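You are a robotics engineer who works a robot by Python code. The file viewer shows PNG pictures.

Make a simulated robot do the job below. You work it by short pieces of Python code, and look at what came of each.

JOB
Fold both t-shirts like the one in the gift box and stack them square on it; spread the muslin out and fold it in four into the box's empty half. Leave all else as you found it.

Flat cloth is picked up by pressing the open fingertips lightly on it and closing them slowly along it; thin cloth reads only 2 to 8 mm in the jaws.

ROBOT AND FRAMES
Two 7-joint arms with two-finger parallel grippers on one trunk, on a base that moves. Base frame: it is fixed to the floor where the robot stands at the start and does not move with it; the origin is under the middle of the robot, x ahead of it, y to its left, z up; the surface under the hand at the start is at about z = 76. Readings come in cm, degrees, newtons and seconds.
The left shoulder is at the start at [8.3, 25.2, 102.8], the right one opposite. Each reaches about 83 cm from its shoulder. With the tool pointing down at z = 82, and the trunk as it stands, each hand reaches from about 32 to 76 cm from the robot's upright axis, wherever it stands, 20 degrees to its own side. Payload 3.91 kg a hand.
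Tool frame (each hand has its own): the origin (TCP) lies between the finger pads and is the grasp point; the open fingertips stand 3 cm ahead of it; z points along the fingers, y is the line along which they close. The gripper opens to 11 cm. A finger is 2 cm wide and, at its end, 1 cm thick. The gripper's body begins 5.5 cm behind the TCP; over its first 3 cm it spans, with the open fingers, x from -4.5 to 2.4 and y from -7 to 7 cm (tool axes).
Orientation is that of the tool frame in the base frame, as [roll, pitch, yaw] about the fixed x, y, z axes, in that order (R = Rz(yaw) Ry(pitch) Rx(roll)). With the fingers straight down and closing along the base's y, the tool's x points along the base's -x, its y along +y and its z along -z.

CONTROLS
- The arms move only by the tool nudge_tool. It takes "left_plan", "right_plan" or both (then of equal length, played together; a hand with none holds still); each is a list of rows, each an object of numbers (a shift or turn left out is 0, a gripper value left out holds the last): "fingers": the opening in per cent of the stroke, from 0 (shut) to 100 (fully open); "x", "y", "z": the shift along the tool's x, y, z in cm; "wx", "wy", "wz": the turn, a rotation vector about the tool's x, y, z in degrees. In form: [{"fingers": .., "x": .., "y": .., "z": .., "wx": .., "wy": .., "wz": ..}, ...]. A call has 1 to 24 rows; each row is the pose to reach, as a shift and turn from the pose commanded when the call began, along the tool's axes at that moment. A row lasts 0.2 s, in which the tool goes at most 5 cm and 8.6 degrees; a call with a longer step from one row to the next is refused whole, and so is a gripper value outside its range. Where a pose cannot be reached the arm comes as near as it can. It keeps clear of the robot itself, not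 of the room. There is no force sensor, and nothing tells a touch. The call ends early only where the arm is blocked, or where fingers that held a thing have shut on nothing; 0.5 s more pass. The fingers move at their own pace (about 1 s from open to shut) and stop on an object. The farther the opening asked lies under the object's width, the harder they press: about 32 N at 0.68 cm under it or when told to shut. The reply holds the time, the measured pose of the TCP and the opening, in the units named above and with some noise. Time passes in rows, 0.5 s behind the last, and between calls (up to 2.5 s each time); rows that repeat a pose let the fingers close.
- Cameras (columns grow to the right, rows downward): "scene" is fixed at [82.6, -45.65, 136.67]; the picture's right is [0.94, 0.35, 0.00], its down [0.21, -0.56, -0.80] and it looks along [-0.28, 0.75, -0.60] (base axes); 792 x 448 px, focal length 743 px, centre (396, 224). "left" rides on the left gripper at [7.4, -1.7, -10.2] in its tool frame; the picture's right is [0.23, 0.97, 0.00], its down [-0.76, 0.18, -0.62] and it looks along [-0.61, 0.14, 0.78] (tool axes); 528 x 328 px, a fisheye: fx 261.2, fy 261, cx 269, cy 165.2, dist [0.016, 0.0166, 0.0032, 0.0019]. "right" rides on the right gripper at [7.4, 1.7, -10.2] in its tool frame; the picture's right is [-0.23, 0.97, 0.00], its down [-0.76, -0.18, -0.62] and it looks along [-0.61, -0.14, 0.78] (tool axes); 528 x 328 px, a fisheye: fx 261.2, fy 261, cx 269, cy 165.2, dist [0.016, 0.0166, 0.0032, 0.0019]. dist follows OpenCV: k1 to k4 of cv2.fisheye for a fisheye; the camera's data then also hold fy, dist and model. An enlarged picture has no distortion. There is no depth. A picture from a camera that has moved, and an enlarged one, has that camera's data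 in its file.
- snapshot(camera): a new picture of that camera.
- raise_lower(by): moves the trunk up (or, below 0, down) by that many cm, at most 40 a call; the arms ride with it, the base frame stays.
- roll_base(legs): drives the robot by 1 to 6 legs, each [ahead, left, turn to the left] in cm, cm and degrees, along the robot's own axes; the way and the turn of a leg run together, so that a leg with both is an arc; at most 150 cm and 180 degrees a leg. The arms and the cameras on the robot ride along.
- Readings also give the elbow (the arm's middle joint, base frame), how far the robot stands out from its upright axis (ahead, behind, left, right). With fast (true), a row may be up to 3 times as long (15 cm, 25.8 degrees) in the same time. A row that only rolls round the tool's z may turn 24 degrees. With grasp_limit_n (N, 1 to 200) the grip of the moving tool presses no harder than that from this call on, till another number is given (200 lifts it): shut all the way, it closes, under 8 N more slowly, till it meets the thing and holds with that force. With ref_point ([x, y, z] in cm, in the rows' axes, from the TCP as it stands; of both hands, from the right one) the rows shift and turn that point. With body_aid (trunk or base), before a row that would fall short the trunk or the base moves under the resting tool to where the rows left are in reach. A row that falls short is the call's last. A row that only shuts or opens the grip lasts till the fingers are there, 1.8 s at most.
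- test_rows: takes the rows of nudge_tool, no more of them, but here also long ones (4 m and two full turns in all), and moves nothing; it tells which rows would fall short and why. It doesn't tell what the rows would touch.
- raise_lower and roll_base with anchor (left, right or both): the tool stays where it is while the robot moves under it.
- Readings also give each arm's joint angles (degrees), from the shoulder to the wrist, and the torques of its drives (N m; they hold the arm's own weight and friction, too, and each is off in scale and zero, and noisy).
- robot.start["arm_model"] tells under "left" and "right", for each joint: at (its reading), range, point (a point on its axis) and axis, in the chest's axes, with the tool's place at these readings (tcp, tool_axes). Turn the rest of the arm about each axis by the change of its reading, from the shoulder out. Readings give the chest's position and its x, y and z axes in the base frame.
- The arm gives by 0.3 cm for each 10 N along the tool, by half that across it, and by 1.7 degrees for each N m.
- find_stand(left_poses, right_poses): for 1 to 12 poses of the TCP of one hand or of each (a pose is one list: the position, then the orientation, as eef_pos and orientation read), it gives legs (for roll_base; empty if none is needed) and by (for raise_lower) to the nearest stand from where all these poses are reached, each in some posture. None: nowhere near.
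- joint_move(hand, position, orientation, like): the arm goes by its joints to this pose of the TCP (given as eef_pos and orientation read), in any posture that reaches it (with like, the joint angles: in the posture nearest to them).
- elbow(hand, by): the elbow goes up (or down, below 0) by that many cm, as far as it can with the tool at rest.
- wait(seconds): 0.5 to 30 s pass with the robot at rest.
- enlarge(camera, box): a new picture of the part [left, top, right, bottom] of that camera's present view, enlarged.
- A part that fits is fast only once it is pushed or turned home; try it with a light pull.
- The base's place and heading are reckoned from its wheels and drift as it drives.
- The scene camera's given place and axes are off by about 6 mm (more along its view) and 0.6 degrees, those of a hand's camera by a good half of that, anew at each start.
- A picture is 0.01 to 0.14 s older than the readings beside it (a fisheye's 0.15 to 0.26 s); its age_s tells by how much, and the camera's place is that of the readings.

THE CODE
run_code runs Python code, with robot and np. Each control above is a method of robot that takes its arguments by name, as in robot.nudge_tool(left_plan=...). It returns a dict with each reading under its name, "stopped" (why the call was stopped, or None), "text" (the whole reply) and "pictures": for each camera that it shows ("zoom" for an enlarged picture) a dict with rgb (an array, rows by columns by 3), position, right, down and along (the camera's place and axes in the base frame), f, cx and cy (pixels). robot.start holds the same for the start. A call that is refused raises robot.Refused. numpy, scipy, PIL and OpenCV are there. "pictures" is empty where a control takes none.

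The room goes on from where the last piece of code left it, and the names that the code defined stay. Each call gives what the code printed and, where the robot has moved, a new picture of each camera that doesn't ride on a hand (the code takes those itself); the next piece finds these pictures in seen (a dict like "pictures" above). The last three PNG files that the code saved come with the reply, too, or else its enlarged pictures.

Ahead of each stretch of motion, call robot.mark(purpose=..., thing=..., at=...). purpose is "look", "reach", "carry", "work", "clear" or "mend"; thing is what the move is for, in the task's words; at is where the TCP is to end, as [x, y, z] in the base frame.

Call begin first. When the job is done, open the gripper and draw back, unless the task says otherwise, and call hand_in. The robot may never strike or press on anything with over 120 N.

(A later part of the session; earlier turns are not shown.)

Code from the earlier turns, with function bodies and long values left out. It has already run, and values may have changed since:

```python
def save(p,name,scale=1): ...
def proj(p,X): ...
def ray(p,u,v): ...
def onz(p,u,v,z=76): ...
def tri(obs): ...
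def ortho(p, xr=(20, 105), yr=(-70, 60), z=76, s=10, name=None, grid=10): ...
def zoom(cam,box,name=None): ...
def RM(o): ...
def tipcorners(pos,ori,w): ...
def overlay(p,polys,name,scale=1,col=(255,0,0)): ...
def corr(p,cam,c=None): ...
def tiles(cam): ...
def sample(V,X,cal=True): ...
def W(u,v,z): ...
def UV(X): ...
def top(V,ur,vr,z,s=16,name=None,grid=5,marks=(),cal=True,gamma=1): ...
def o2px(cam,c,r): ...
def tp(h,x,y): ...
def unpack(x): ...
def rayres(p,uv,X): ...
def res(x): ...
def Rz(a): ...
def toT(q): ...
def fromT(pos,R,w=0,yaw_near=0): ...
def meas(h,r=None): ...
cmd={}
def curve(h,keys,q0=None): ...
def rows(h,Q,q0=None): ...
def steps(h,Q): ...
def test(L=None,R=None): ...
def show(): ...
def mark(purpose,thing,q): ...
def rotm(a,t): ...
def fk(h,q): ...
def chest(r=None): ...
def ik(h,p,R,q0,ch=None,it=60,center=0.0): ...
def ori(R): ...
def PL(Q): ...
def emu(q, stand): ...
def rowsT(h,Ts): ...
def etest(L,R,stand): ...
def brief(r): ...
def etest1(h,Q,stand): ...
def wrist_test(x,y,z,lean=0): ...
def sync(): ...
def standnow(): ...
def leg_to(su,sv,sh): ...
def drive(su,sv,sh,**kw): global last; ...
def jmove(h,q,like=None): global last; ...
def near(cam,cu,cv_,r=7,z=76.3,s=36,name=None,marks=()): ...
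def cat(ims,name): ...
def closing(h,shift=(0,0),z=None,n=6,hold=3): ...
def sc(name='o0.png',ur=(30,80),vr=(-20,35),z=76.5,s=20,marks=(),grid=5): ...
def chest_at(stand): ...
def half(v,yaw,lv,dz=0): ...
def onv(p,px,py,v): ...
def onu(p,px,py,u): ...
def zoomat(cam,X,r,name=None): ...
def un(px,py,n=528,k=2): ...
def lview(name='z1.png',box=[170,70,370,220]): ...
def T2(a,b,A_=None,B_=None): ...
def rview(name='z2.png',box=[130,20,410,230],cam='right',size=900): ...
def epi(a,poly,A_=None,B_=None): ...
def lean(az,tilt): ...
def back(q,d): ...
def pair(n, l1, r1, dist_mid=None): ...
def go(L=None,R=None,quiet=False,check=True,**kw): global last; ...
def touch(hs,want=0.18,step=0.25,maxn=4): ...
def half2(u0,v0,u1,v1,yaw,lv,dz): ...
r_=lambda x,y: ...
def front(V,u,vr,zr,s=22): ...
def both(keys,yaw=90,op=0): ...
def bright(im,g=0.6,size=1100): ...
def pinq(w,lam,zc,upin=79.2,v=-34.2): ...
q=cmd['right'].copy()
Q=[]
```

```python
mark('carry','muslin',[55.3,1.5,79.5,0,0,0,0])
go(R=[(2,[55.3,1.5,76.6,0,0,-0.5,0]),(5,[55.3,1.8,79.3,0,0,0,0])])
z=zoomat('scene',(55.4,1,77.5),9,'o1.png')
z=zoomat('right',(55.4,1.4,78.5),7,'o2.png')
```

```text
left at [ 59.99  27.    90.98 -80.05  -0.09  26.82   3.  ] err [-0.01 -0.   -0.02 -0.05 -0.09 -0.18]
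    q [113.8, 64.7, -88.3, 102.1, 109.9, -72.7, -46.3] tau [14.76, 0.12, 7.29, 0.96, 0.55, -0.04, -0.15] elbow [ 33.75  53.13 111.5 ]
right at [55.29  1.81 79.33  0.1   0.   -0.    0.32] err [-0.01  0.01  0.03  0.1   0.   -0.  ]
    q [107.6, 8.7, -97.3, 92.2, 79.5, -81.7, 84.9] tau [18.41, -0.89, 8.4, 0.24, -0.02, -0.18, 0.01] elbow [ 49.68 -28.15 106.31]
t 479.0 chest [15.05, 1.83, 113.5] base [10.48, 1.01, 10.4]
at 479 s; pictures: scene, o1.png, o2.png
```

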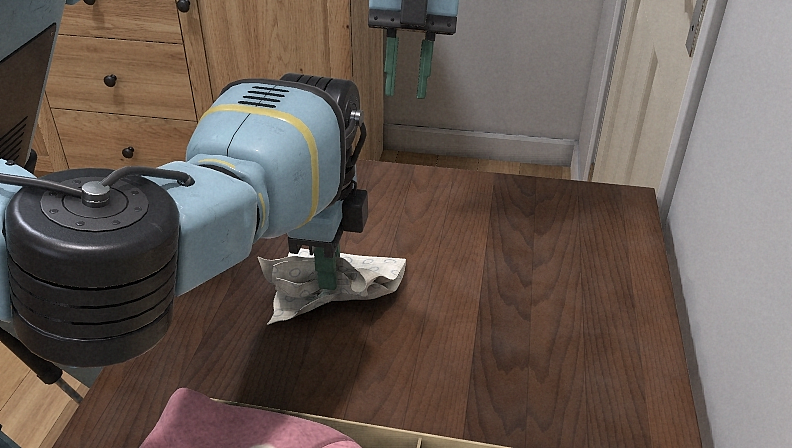

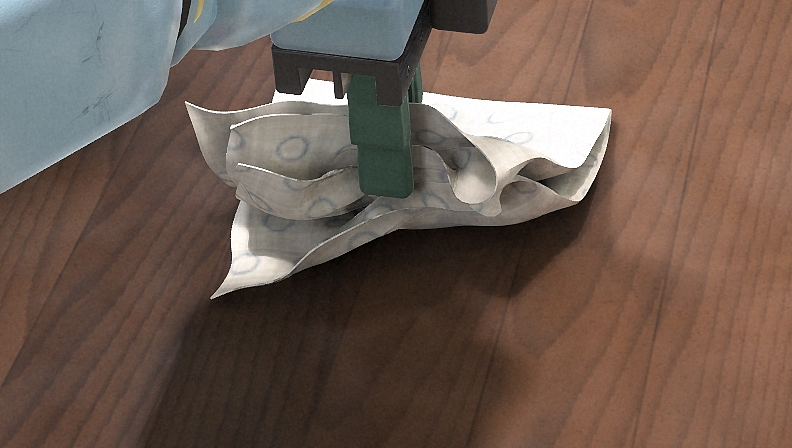

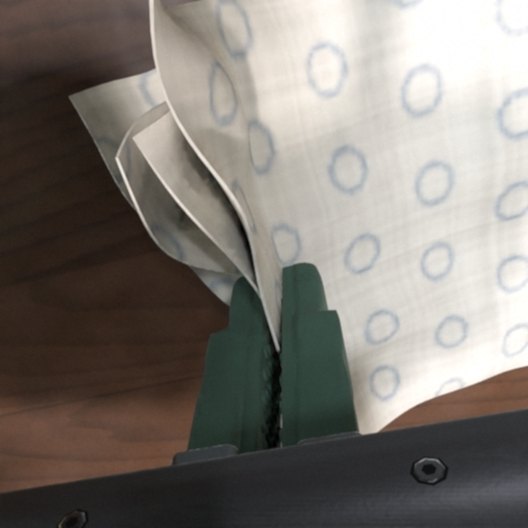

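```python
z=zoomat('scene',(55.3,0.5,78.8),4,'o1.png')
bright(z['rgb'],0.75,(1188,672)).save('o1.png')
z=zoomat('right',(54,0.8,78.8),3.5)
bright(z['rgb'],0.75,(800,800)).save('o2.png')
z=zoomat('left',(55.3,3,78),10,'o0.png')
```

```text
Traceback (most recent call last):
  File "code183", line 2, in <module>
    bright(z['rgb'],0.75,(1188,672)).save('o1.png')
    ~~~~~~^^^^^^^^^^^^^^^^^^^^^^^^^^
  File "code141", line 3, in bright
    return Image.fromarray((255*x).astype(np.uint8)).resize((size,size),Image.LANCZOS)
           ~~~~~~~~~~~~~~~~~~~~~~~~~~~~~~~~~~~~~~~~~~~~~~~~^^^^^^^^^^^^^^^^^^^^^^^^^^^
TypeError: 'tuple' object cannot be interpreted as an integer
at 479 s; pictures: o1.png
```

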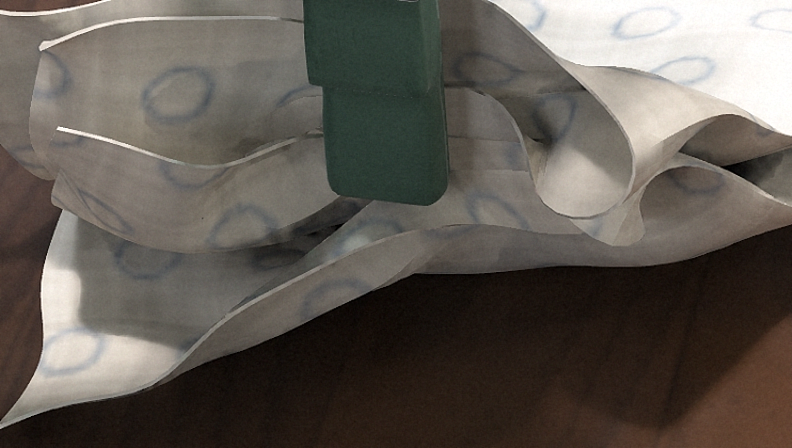

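```python
mark('carry','muslin',[77.3,-25.5,77.8,0,-4,27,0])
go(R=[(5,[55.5,4,84,0,0,0,0]),(10,[58.5,4.5,90.5,0,0,0,0]),(16,[68,-1,94,0,-2,0,0])])
z=zoomat('scene',(68,-1,89),13,'o1.png')
z=zoomat('right',(68,-1,90),12,'o2.png')
z=zoomat('left',(68,-1,89),13,'o0.png')
```

```text
left at [ 59.98  27.01  90.96 -80.05  -0.09  26.82   3.  ] err [-0.02  0.01 -0.04 -0.05 -0.09 -0.18]
    q [113.8, 64.6, -88.3, 102.1, 109.9, -72.7, -46.3] tau [15.24, 0.07, 7.49, 0.94, 0.53, -0.1, -0.12] elbow [ 33.75  53.13 111.5 ]
right at [67.97 -1.01 93.99  0.2  -2.1  -0.11  0.32] err [-0.03 -0.01 -0.01  0.2  -0.1  -0.11]
    q [120.1, 6.6, -87.5, 68.8, 89.3, -92.4, 62.2] tau [21.77, 0.89, 7.96, -1.0, -0.08, -0.13, 0.02] elbow [ 50.32 -26.84 114.11]
t 482.7 chest [15.05, 1.84, 113.52] base [10.48, 1.01, 10.4]
at 483 s; pictures: scene, o1.png, o2.png, o0.png
```

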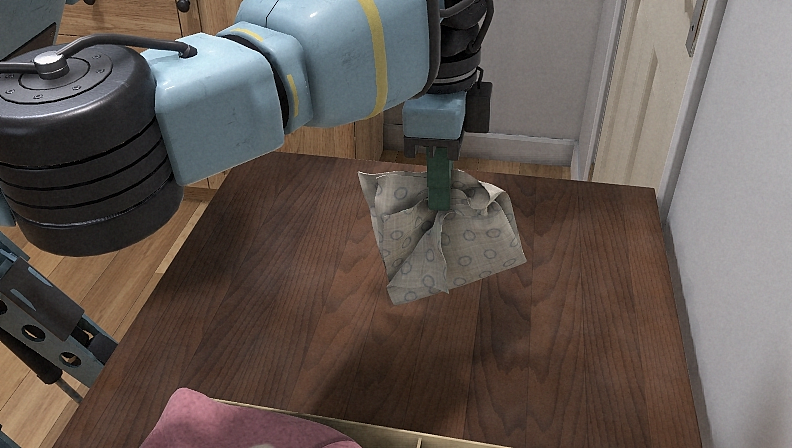

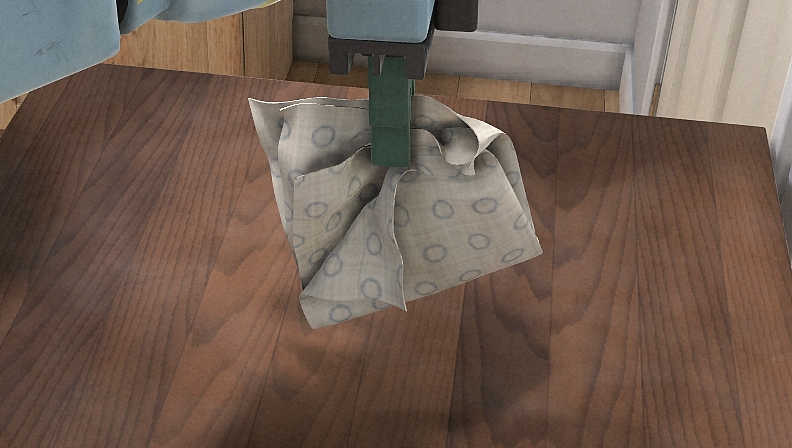

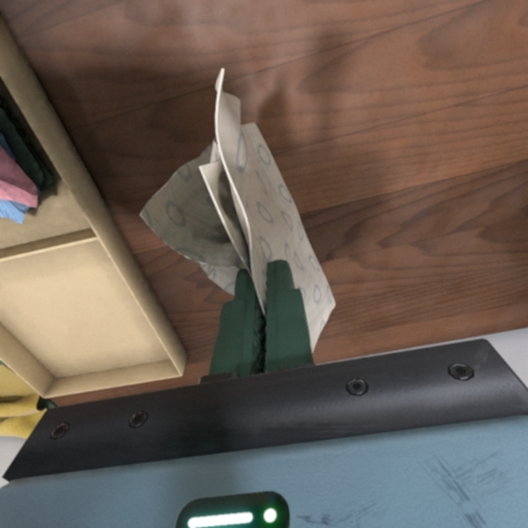

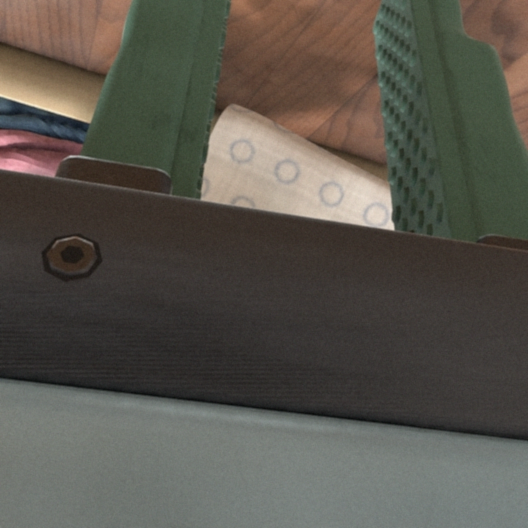

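```python
zs=zoomat('scene',(68,-1,89),9,'o1.png')
zr=zoomat('right',(68,-1,88),11)
bright(zr['rgb'],0.8,1056).save('o2.png')
zl=zoomat('left',(68,-1,85),11,'o0.png')
```

```text
at 483 s; pictures: o1.png, o2.png, o0.png
```

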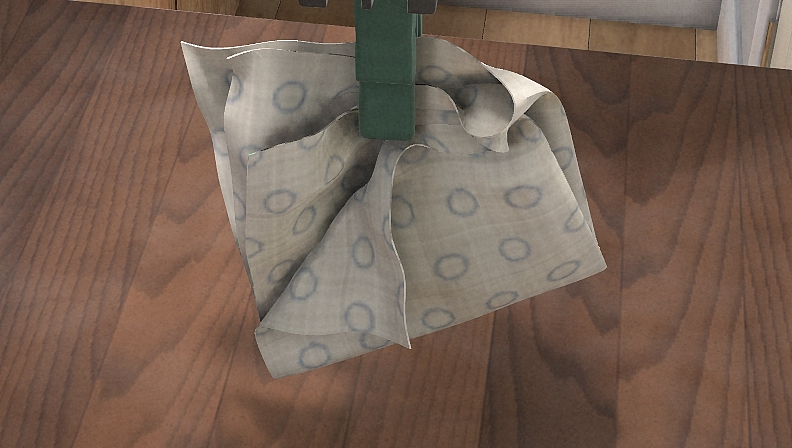

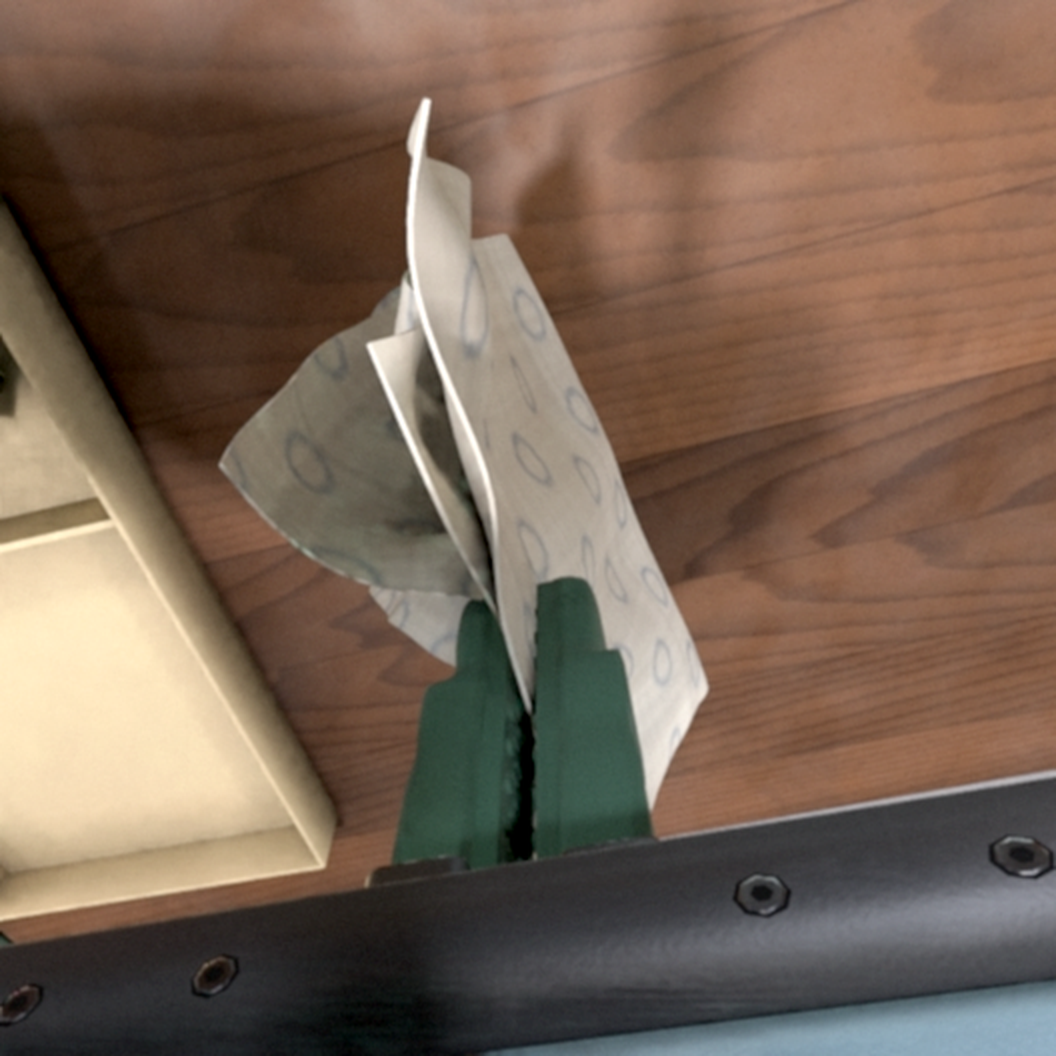

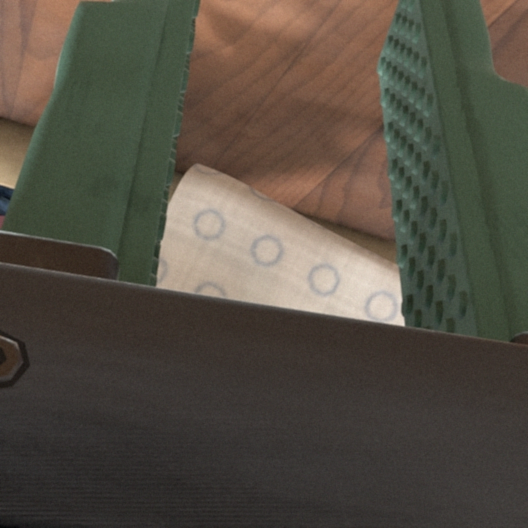

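```python
for nm,a,b in [('near bottom',(273,378),(508,236)),('far bottom',(607,266),(708,688)),('L1 corner',(410,348),(220,464)),('L4 corner',(181,42),(428,99)),('L2 corner',(247,154),(368,344)),('L3 corner',(227,57),(410,150))]:
    print(nm,T2(a,(b[0]/2,b[1]/2),zs,zr))
print('near bottom, left', T2((273,378),(193,164),zs,zl))
```

```text
near bottom (array([63.19, -0.67, 79.51]), array([0.25, 0.25]))
far bottom (array([76.87,  3.  , 85.06]), array([0.29, 0.29]))
L1 corner (array([67.36, -7.9 , 88.  ]), array([2.03, 2.03]))
L4 corner (array([59.57, -0.43, 96.36]), array([0.31, 0.31]))
L2 corner (array([62.43, -2.65, 93.03]), array([0.2, 0.2]))
L3 corner (array([60.66, -0.65, 95.93]), array([0.42, 0.42]))
near bottom, left (array([63.62, -2.57, 81.3 ]), array([0.36, 0.36]))
at 483 s; pictures: none, as the robot has not moved
```

```python
print('near bottom L+R', T2((193,164),(254,118),zl,zr))
X,e=tri([(zs,273,378),(zl,193,164),(zr,254,118)]); print(UV(X),e)
# points along scene rays for planes v
for nm,a in [('near bottom',(273,378)),('far bottom',(607,266)),('L4 corner',(181,42)),('far top',(553,93)),('L1 corner',(410,348))]:
    d=ray(zs,*a); P=[]
    for t in np.linspace(50,100,2001):
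        P.append(UV(zs['position']+t*d))
    P=np.array(P)
    print(nm,[np.round(P[np.argmin(abs(P[:,1]-v))],1).tolist() for v in (-5,-3,-1,1,3)])
for nm,a in [('left nb',(193,164)),('left edge',(395,262))]:
    d=ray(zl,*a); P=np.array([UV(zl['position']+t*d) for t in np.linspace(10,60,2001)])
    print(nm,[np.round(P[np.argmin(abs(P[:,1]-v))],1).tolist() for v in (-5,-3,-1,1,3)])
for nm,a in [('right nb',(254,118)),('right fb',(354,344))]:
    d=ray(zr,*a); P=np.array([UV(zr['position']+t*d) for t in np.linspace(10,60,2001)])
    print(nm,[np.round(P[np.argmin(abs(P[:,2]-v))],1).tolist() for v in (80,82,84,86,88)])
```

```text
near bottom L+R (array([63.36, -0.45, 82.17]), array([0.27, 0.27]))
[63.39 -1.3  81.13] [np.float64(0.8358370917934599), np.float64(0.7612747735767954), np.float64(0.7909114402637621)]
near bottom [[63.7, -5.0, 83.6], [63.3, -3.0, 81.7], [63.0, -1.0, 79.7], [62.6, 1.0, 77.8], [62.3, 3.0, 75.9]]
far bottom [[76.2, -5.0, 91.4], [76.3, -3.0, 89.7], [76.4, -1.0, 88.1], [76.6, 1.0, 86.4], [76.7, 3.0, 84.8]]
L4 corner [[60.3, -5.0, 99.4], [59.9, -3.0, 98.1], [59.4, -1.0, 96.7], [58.9, 1.0, 95.4], [58.4, 3.0, 94.0]]
far top [[73.5, -5.0, 98.8], [73.6, -3.0, 97.5], [73.6, -1.0, 96.1], [73.6, 1.0, 94.7], [73.6, 3.0, 93.4]]
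L1 corner [[69.1, -5.0, 86.1], [69.0, -3.0, 84.3], [68.8, -1.0, 82.4], [68.7, 1.0, 80.6], [68.5, 3.0, 78.8]]
left nb [[64.4, -5.0, 80.2], [64.1, -3.0, 81.1], [63.7, -1.0, 82.0], [63.4, 1.0, 82.8], [63.1, 3.0, 83.7]]
left edge [[75.6, -5.0, 82.0], [74.8, -3.0, 82.8], [73.9, -1.0, 83.6], [73.1, 1.0, 84.4], [72.3, 3.0, 85.1]]
right nb [[63.4, -0.6, 80.0], [63.1, -0.5, 82.0], [62.9, -0.4, 84.0], [62.6, -0.3, 86.0], [62.3, -0.2, 88.0]]
right fb [[81.2, 3.7, 80.0], [79.6, 3.5, 82.0], [78.0, 3.3, 84.0], [76.5, 3.0, 86.0], [74.9, 2.8, 88.0]]
at 483 s; pictures: none, as the robot has not moved
```

```python
print([ (j['range']) for j in robot.start['arm_model']['right']['joints']] if 'joints' in robot.start['arm_model']['right'] else robot.start['arm_model']['right'])
for lu in (0,4,8,12):
    Q=curve('right',[(5,[73.5,-14,95,-6,lu/2,4,0]),(11,[75.5+lu*0.15,-32,94,-15,lu,16,0]),(15,[75.5+lu*0.15,-33.5,87,-15,lu,20,0]),(22,[77,-25,77.8,-12+lu*0.6,lu,28,0])])
    t=robot.test_rows(right_plan=rows('right',Q))
    print(lu,steps('right',Q),t['text'][:400])
```

```text
{'at': [150.0, 30.58, -89.71, 101.36, -64.97, 98.83, -107.3], 'range': [[-66.0, 170.0], [-23.0, 147.0], [-147.0, 147.0], [2.0, 144.0], [-164.0, 164.0], [-115.0, 115.0], [-172.0, 172.0]], 'point': [[2.0, -18.2, 0.0], [2.0, -25.2, 0.0], [6.3, -30.28, 7.44], [17.08, -39.55, 26.14], [20.07, -31.25, 31.42], [23.41, -11.53, 37.43], [26.47, -11.55, 32.85]], 'axis': [[0.0, -1.0, 0.0], [0.866, 0.0, -0.5], [0.4304, -0.5087, 0.7456], [-0.8673, -0.0043, 0.4978], [0.1603, 0.9443, 0.2875], [-0.7939, 0.2964, -0.5309], [0.5549, -0.0034, -0.8319]], 'slides': [False, False, False, False, False, False, False], 'tcp': [33.96, -11.59, 21.62], 'tool_axes': [[-0.8319, -0.0011, -0.5549], [0.001, 1.0, -0.0034], [0.5549, -0.0034, -0.8319]]}
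0 (np.float64(3.687859483962398), np.float64(3.0617116913916744)) every row is in reach
4 (np.float64(3.702226367211549), np.float64(3.110494544298628)) every row is in reach
8 (np.float64(3.716220536428374), np.float64(3.2142528444572545)) right hand would fall short: row 19, 20, 21, 22 (row 19: the arm is stretched; short by 0.7 cm and 1.0 degrees; the last pose is in reach with the trunk moved by -5.0 cm; with body_aid the robot looks for a place from which the rows are in reach)
12 (np.float64(3.739772051884449), np.float64(3.3698085913057443)) right hand would fall short: row 10, 11, 12, 13, 14, 15, 16, 17, 18, 19, 20, 21, 22 (row 10: the arm is stretched; short by 0.9 cm and 1.0 degrees; the last pose is in reach with the trunk moved by -10.0 cm; with body_aid the robot looks for a place from which the rows are in reach)
at 483 s; pictures: scene
```

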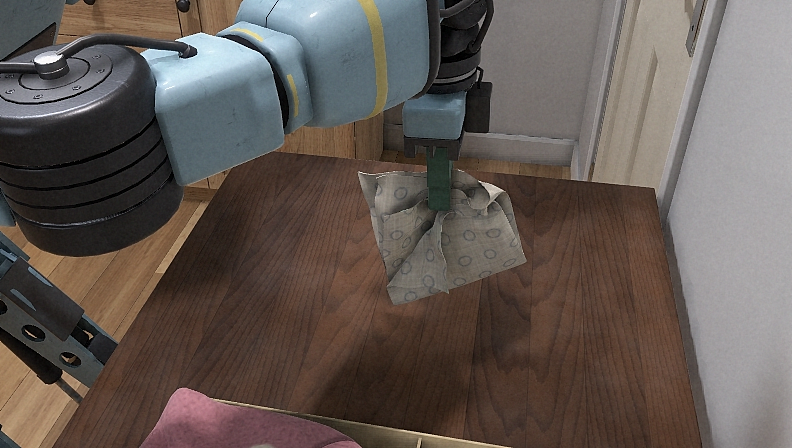

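```python
go(R=[(5,[74,-14,95,-6,3,4,0]),(12,[76.2,-32,92.5,-14,6,14,0])])
zr=zoomat('right',(76,-32,84),13)
bright(zr['rgb'],0.8,1056).save('o2.png')
a=near('right',77,-29,r=13,z=80.2,s=30,name='o1.png')
zl=zoomat('left',(76,-30,84),14,'o0.png')
```

```text
left at [ 59.98  27.    90.97 -80.05  -0.09  26.82   3.  ] err [-0.02 -0.   -0.03 -0.05 -0.09 -0.18]
    q [113.8, 64.7, -88.3, 102.1, 109.9, -72.7, -46.3] tau [14.21, 0.62, 7.66, 0.51, 0.6, 0.0, -0.07] elbow [ 33.75  53.13 111.5 ]
right at [ 76.23 -32.02  92.54 -14.22   5.77  14.11   0.32] err [ 0.03 -0.02  0.04 -0.22 -0.23  0.11]
    q [120.5, 22.1, -94.4, 44.8, 83.3, -100.1, 36.0] tau [22.87, -0.16, 5.12, -1.5, -0.31, -0.23, 0.08] elbow [ 48.89 -35.73 113.91]
t 485.9 chest [15.06, 1.83, 113.49] base [10.48, 1.01, 10.4]
at 486 s; pictures: scene, o2.png, o1.png, o0.png
```

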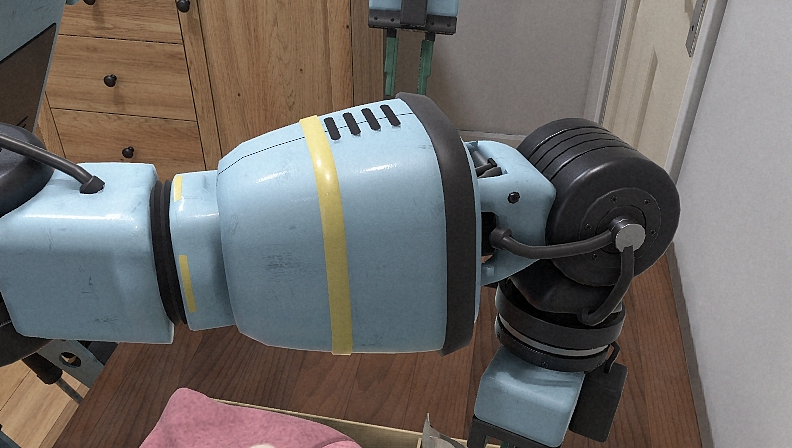

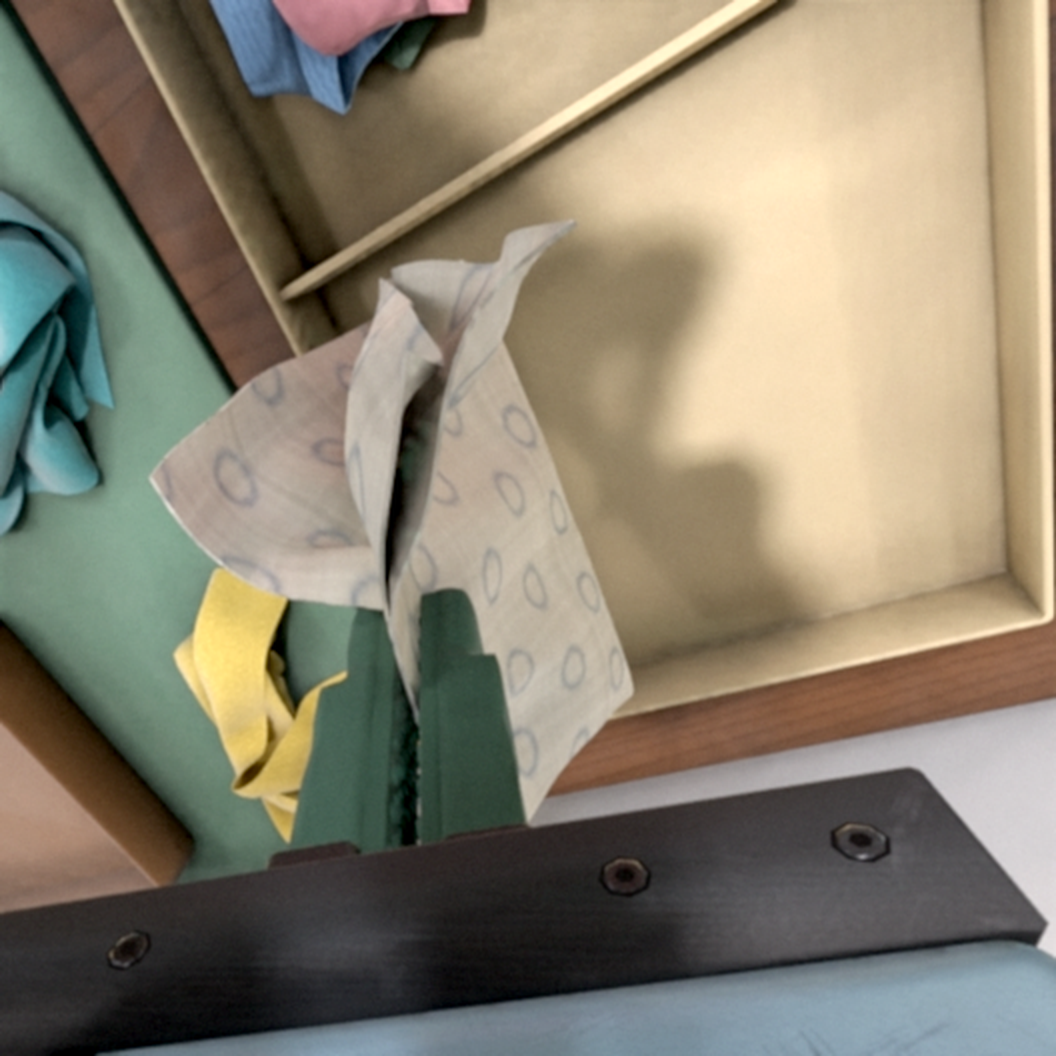

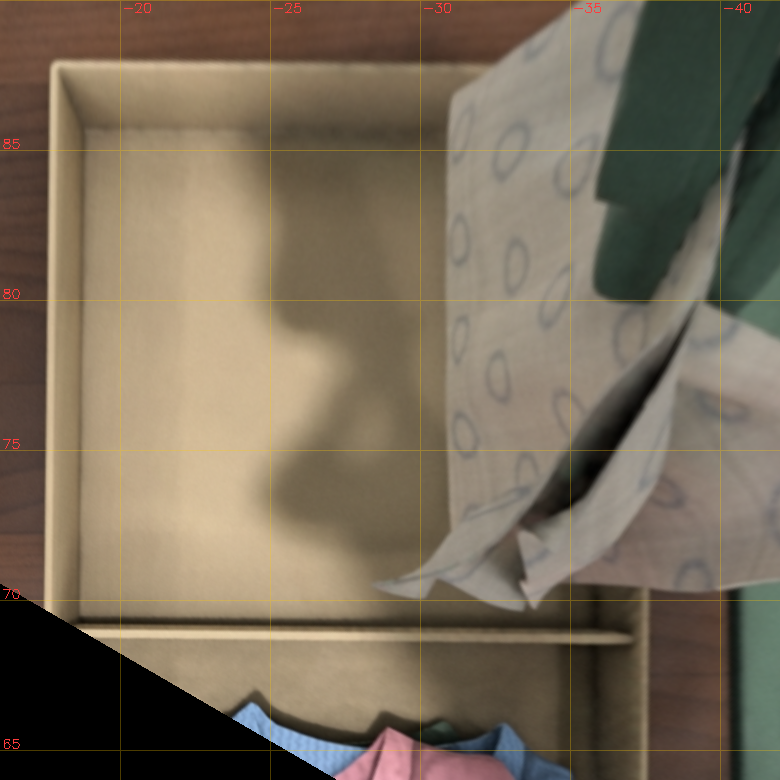

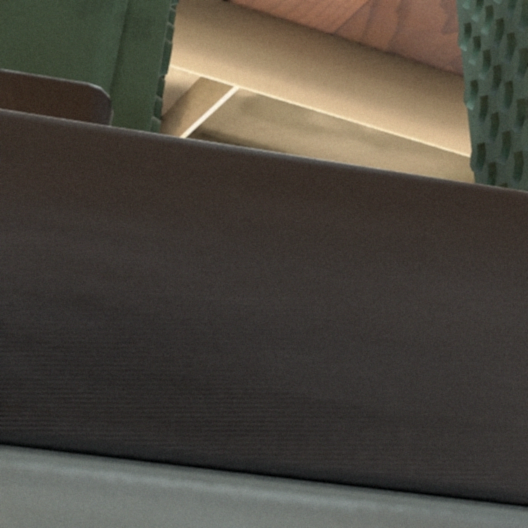

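```python
go(R=[(4,[76.3,-36.7,89.2,-14,6,18,0]),(7,[76.4,-35.9,87.3,-14,6,21,0]),(11,[76.6,-32.8,85.2,-13.5,5,24,0])])
zr=zoomat('right',(77,-33,80),13)
bright(zr['rgb'],0.8,1056).save('o2.png')
a=near('right',77,-29,r=13,z=76.3,s=30,name='o1.png')
```

```text
left at [ 59.99  27.    90.96 -80.05  -0.09  26.82   3.  ] err [-0.01 -0.   -0.04 -0.05 -0.09 -0.18]
    q [113.8, 64.6, -88.3, 102.1, 109.9, -72.7, -46.3] tau [14.71, 0.8, 7.31, 0.82, 0.58, -0.01, -0.14] elbow [ 33.75  53.13 111.5 ]
right at [ 76.56 -32.8   85.17 -13.37   4.89  24.12   0.32] err [-0.04  0.   -0.03  0.13 -0.11  0.12]
    q [114.6, 17.7, -100.9, 41.8, 77.0, -94.4, 38.2] tau [23.71, 0.5, 5.13, -1.61, -0.51, -0.29, 0.01] elbow [ 49.44 -33.39 110.22]
t 488.7 chest [15.05, 1.84, 113.51] base [10.48, 1.01, 10.4]
at 490 s; pictures: scene, o2.png, o1.png
```

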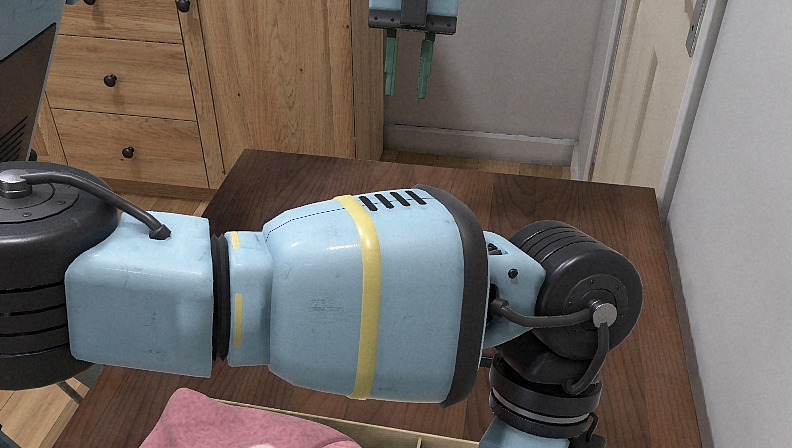

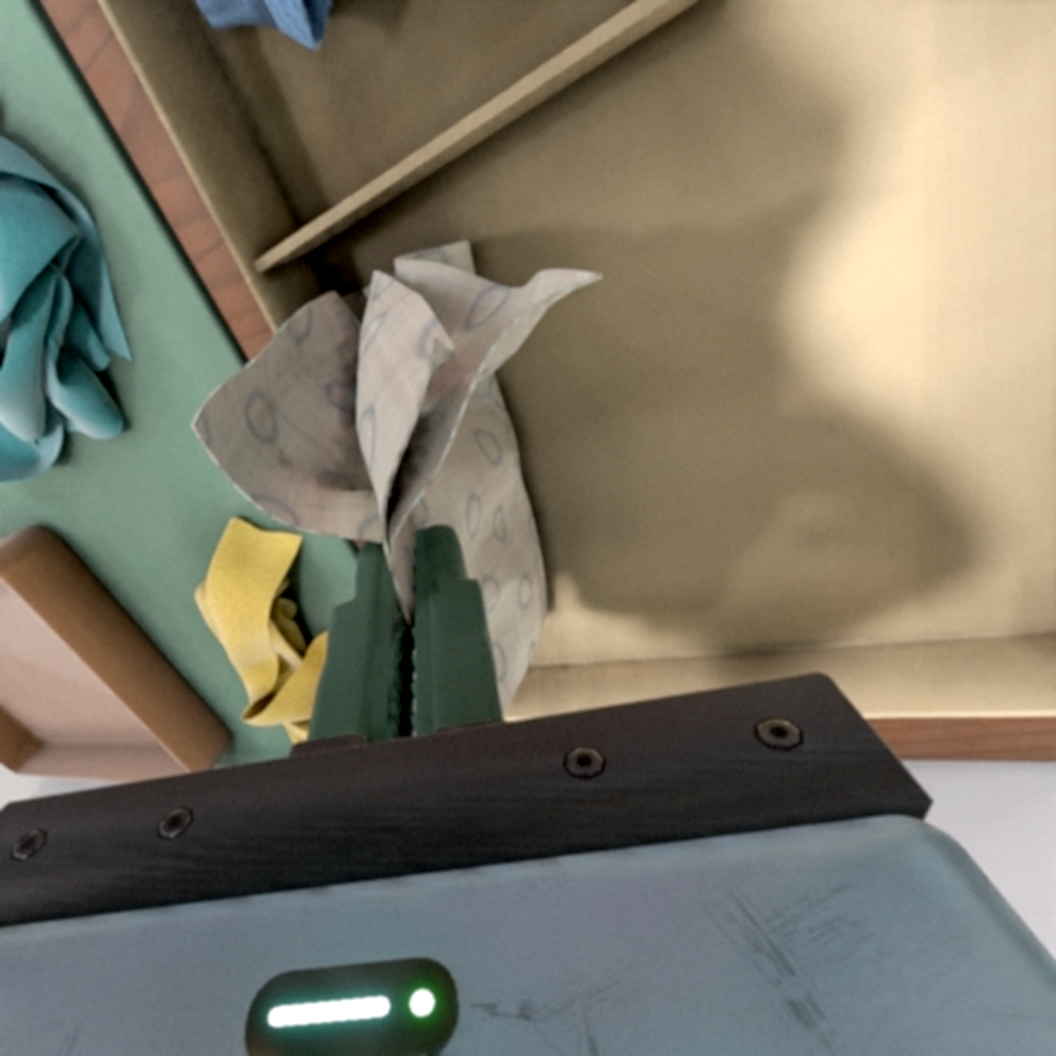

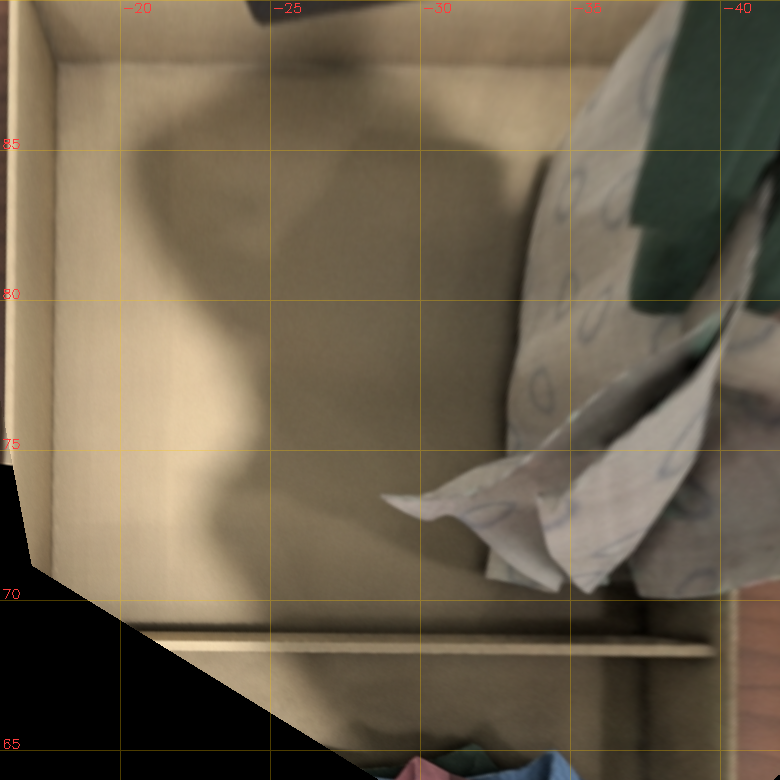

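```python
mark('mend','muslin',[77.6,-25.2,77.8,-12,3,28,0])
go(R=[(3,[76.5,-33.5,89,-13.5,5,22,0]),(6,[76.4,-36,93,-13,5,20,0]),(9,[76.4,-41.2,92.8,-13,5,20,0]),(12,[76.4,-41.2,89.6,-13,5,21,0]),(16,[76.5,-36.5,88.6,-13,5,24,0])])
zr=zoomat('right',(77,-36,82),13)
bright(zr['rgb'],0.8,1056).save('o2.png')
a=near('right',77,-33,r=13,z=80.2,s=30,name='o1.png')
```

```text
left at [ 59.99  27.    90.97 -80.05  -0.09  26.82   3.  ] err [-0.01 -0.   -0.03 -0.05 -0.09 -0.18]
    q [114.0, 64.7, -88.2, 102.2, 110.0, -72.8, -46.2] tau [14.55, 0.69, 7.59, 0.83, 0.58, 0.02, -0.18] elbow [ 33.74  53.12 111.4 ]
right at [ 76.52 -36.44  88.55 -13.13   4.94  23.9    0.32] err [ 0.02  0.06 -0.05 -0.13 -0.06 -0.1 ]
    q [117.5, 22.6, -98.9, 44.5, 75.9, -97.0, 34.7] tau [22.81, 0.44, 5.61, -1.17, -0.43, -0.23, 0.09] elbow [ 48.83 -36.03 111.8 ]
t 493.1 chest [15.08, 1.85, 113.39] base [10.48, 1.01, 10.4]
at 494 s; pictures: scene, o2.png, o1.png
```

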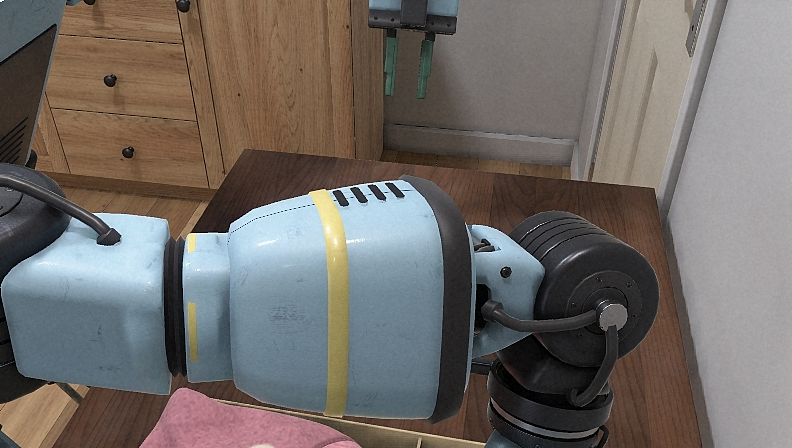

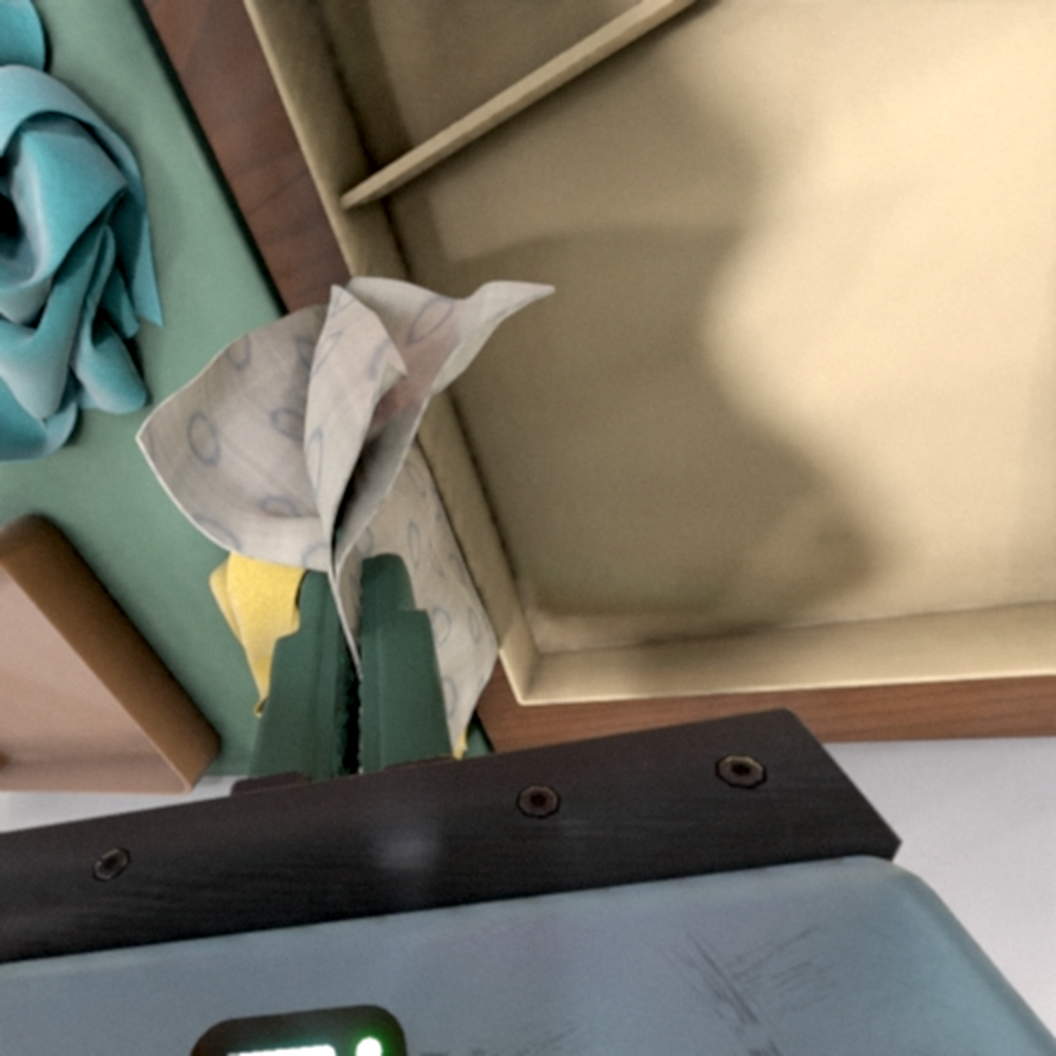

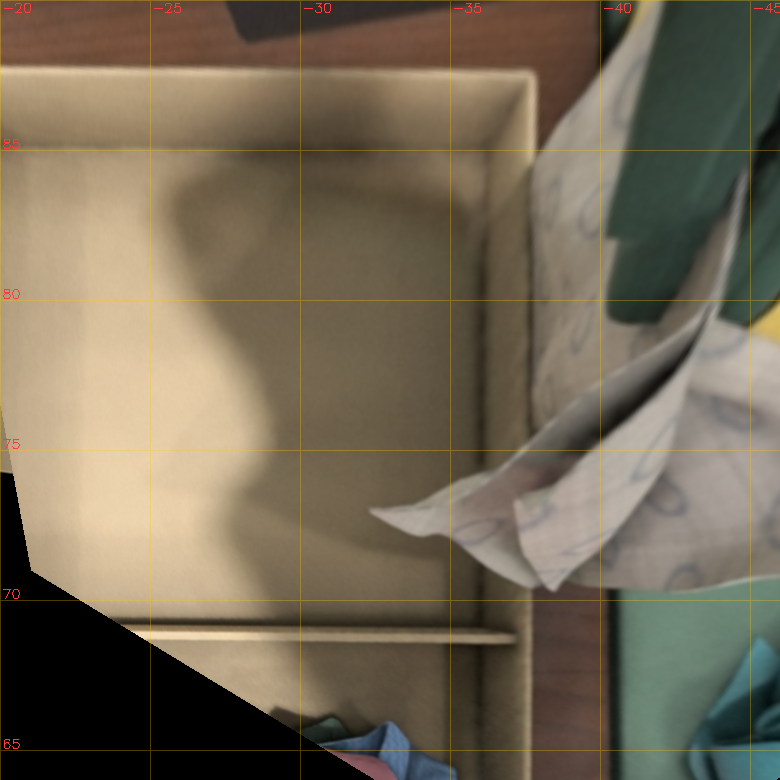

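```python
go(R=[(4,[76.7,-33.3,86.8,-13,4.5,26,0]),(8,[77.0,-30.8,83.8,-12.5,4,28,0]),(11,[77.2,-29.3,81.0,-12,3.5,30,0])])
zr=zoomat('right',(77,-32,79),13)
bright(zr['rgb'],0.8,1056).save('o2.png')
a=near('right',77,-30,r=13,z=78,s=30,name='o1.png')
```

```text
left at [ 59.99  27.01  90.97 -80.05  -0.09  26.82   3.  ] err [-0.01  0.01 -0.03 -0.05 -0.09 -0.18]
    q [113.8, 64.7, -88.3, 102.1, 109.9, -72.7, -46.3] tau [14.29, 0.68, 7.11, 1.04, 0.56, -0.06, -0.13] elbow [ 33.76  53.14 111.5 ]
right at [ 77.19 -29.22  81.04 -12.08   3.32  30.04   0.32] err [-0.01  0.08  0.04 -0.08 -0.18  0.04]
    q [109.6, 7.8, -102.8, 31.7, 71.9, -92.0, 38.9] tau [23.59, 0.2, 3.76, -2.25, -0.65, -0.41, 0.05] elbow [ 49.85 -27.68 107.21]
t 496.2 chest [15.06, 1.84, 113.5] base [10.48, 1.01, 10.4]
at 497 s; pictures: scene, o2.png, o1.png
```

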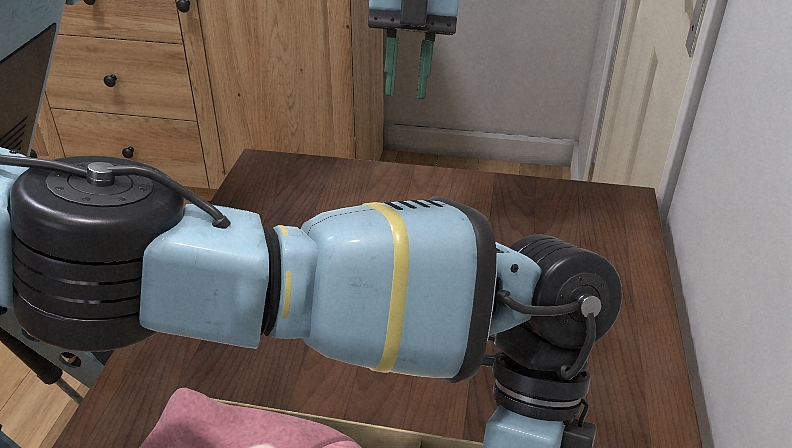

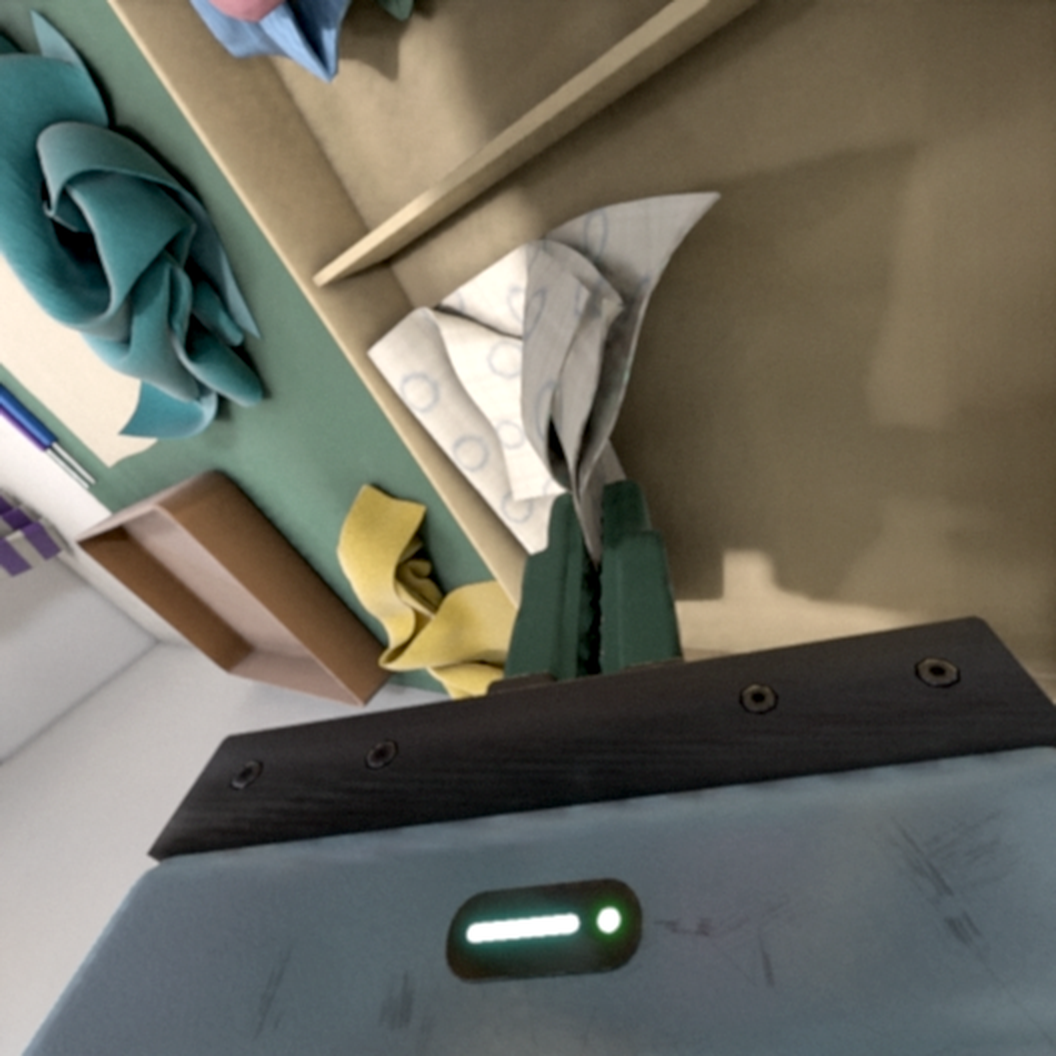

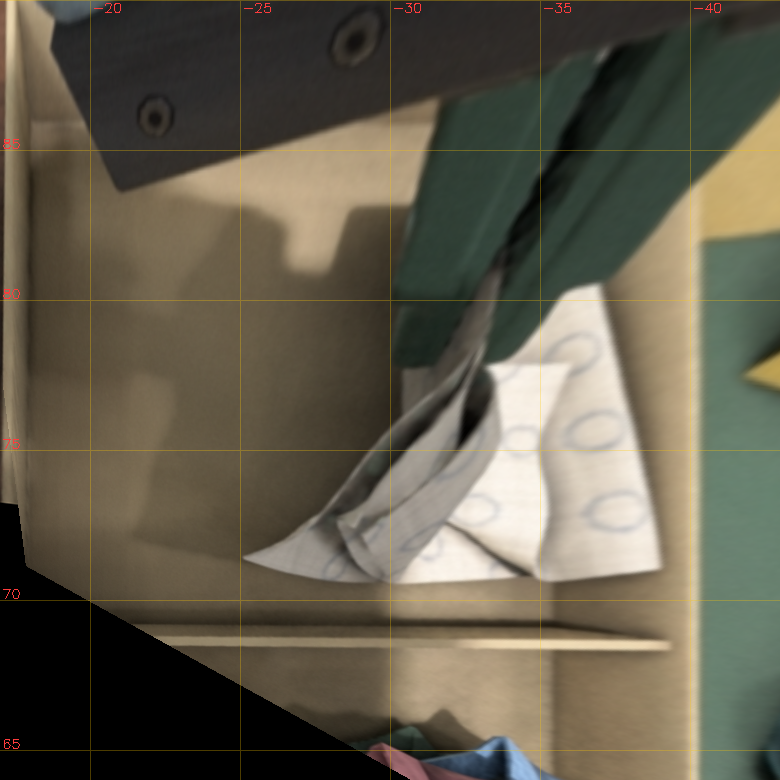

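```python
go(R=[(4,[77.2,-27.2,78.8,-16,3,30,0]),(8,[77.2,-25.0,77.7,-19,2,29,0])])
zr=zoomat('right',(77,-29,77),13)
bright(zr['rgb'],0.8,1056).save('o2.png')
a=near('right',77,-28,r=13,z=76.5,s=30,name='o1.png')
```

```text
left at [ 59.99  26.99  90.98 -80.05  -0.09  26.82   3.  ] err [-0.01 -0.01 -0.02 -0.05 -0.09 -0.18]
    q [113.8, 64.7, -88.3, 102.1, 109.9, -72.7, -46.3] tau [14.56, 0.53, 7.41, 0.68, 0.58, -0.02, -0.09] elbow [ 33.76  53.14 111.5 ]
right at [ 77.22 -25.02  77.72 -18.94   2.13  29.34   0.32] err [ 0.02 -0.02  0.02  0.06  0.13  0.34]
    q [105.1, -2.0, -101.6, 18.1, 70.1, -88.0, 43.6] tau [22.82, -0.51, 1.93, -1.95, -0.58, -0.26, 0.02] elbow [ 49.18 -21.96 104.7 ]
t 498.8 chest [15.06, 1.81, 113.5] base [10.48, 1.01, 10.4]
at 499 s; pictures: scene, o2.png, o1.png
```

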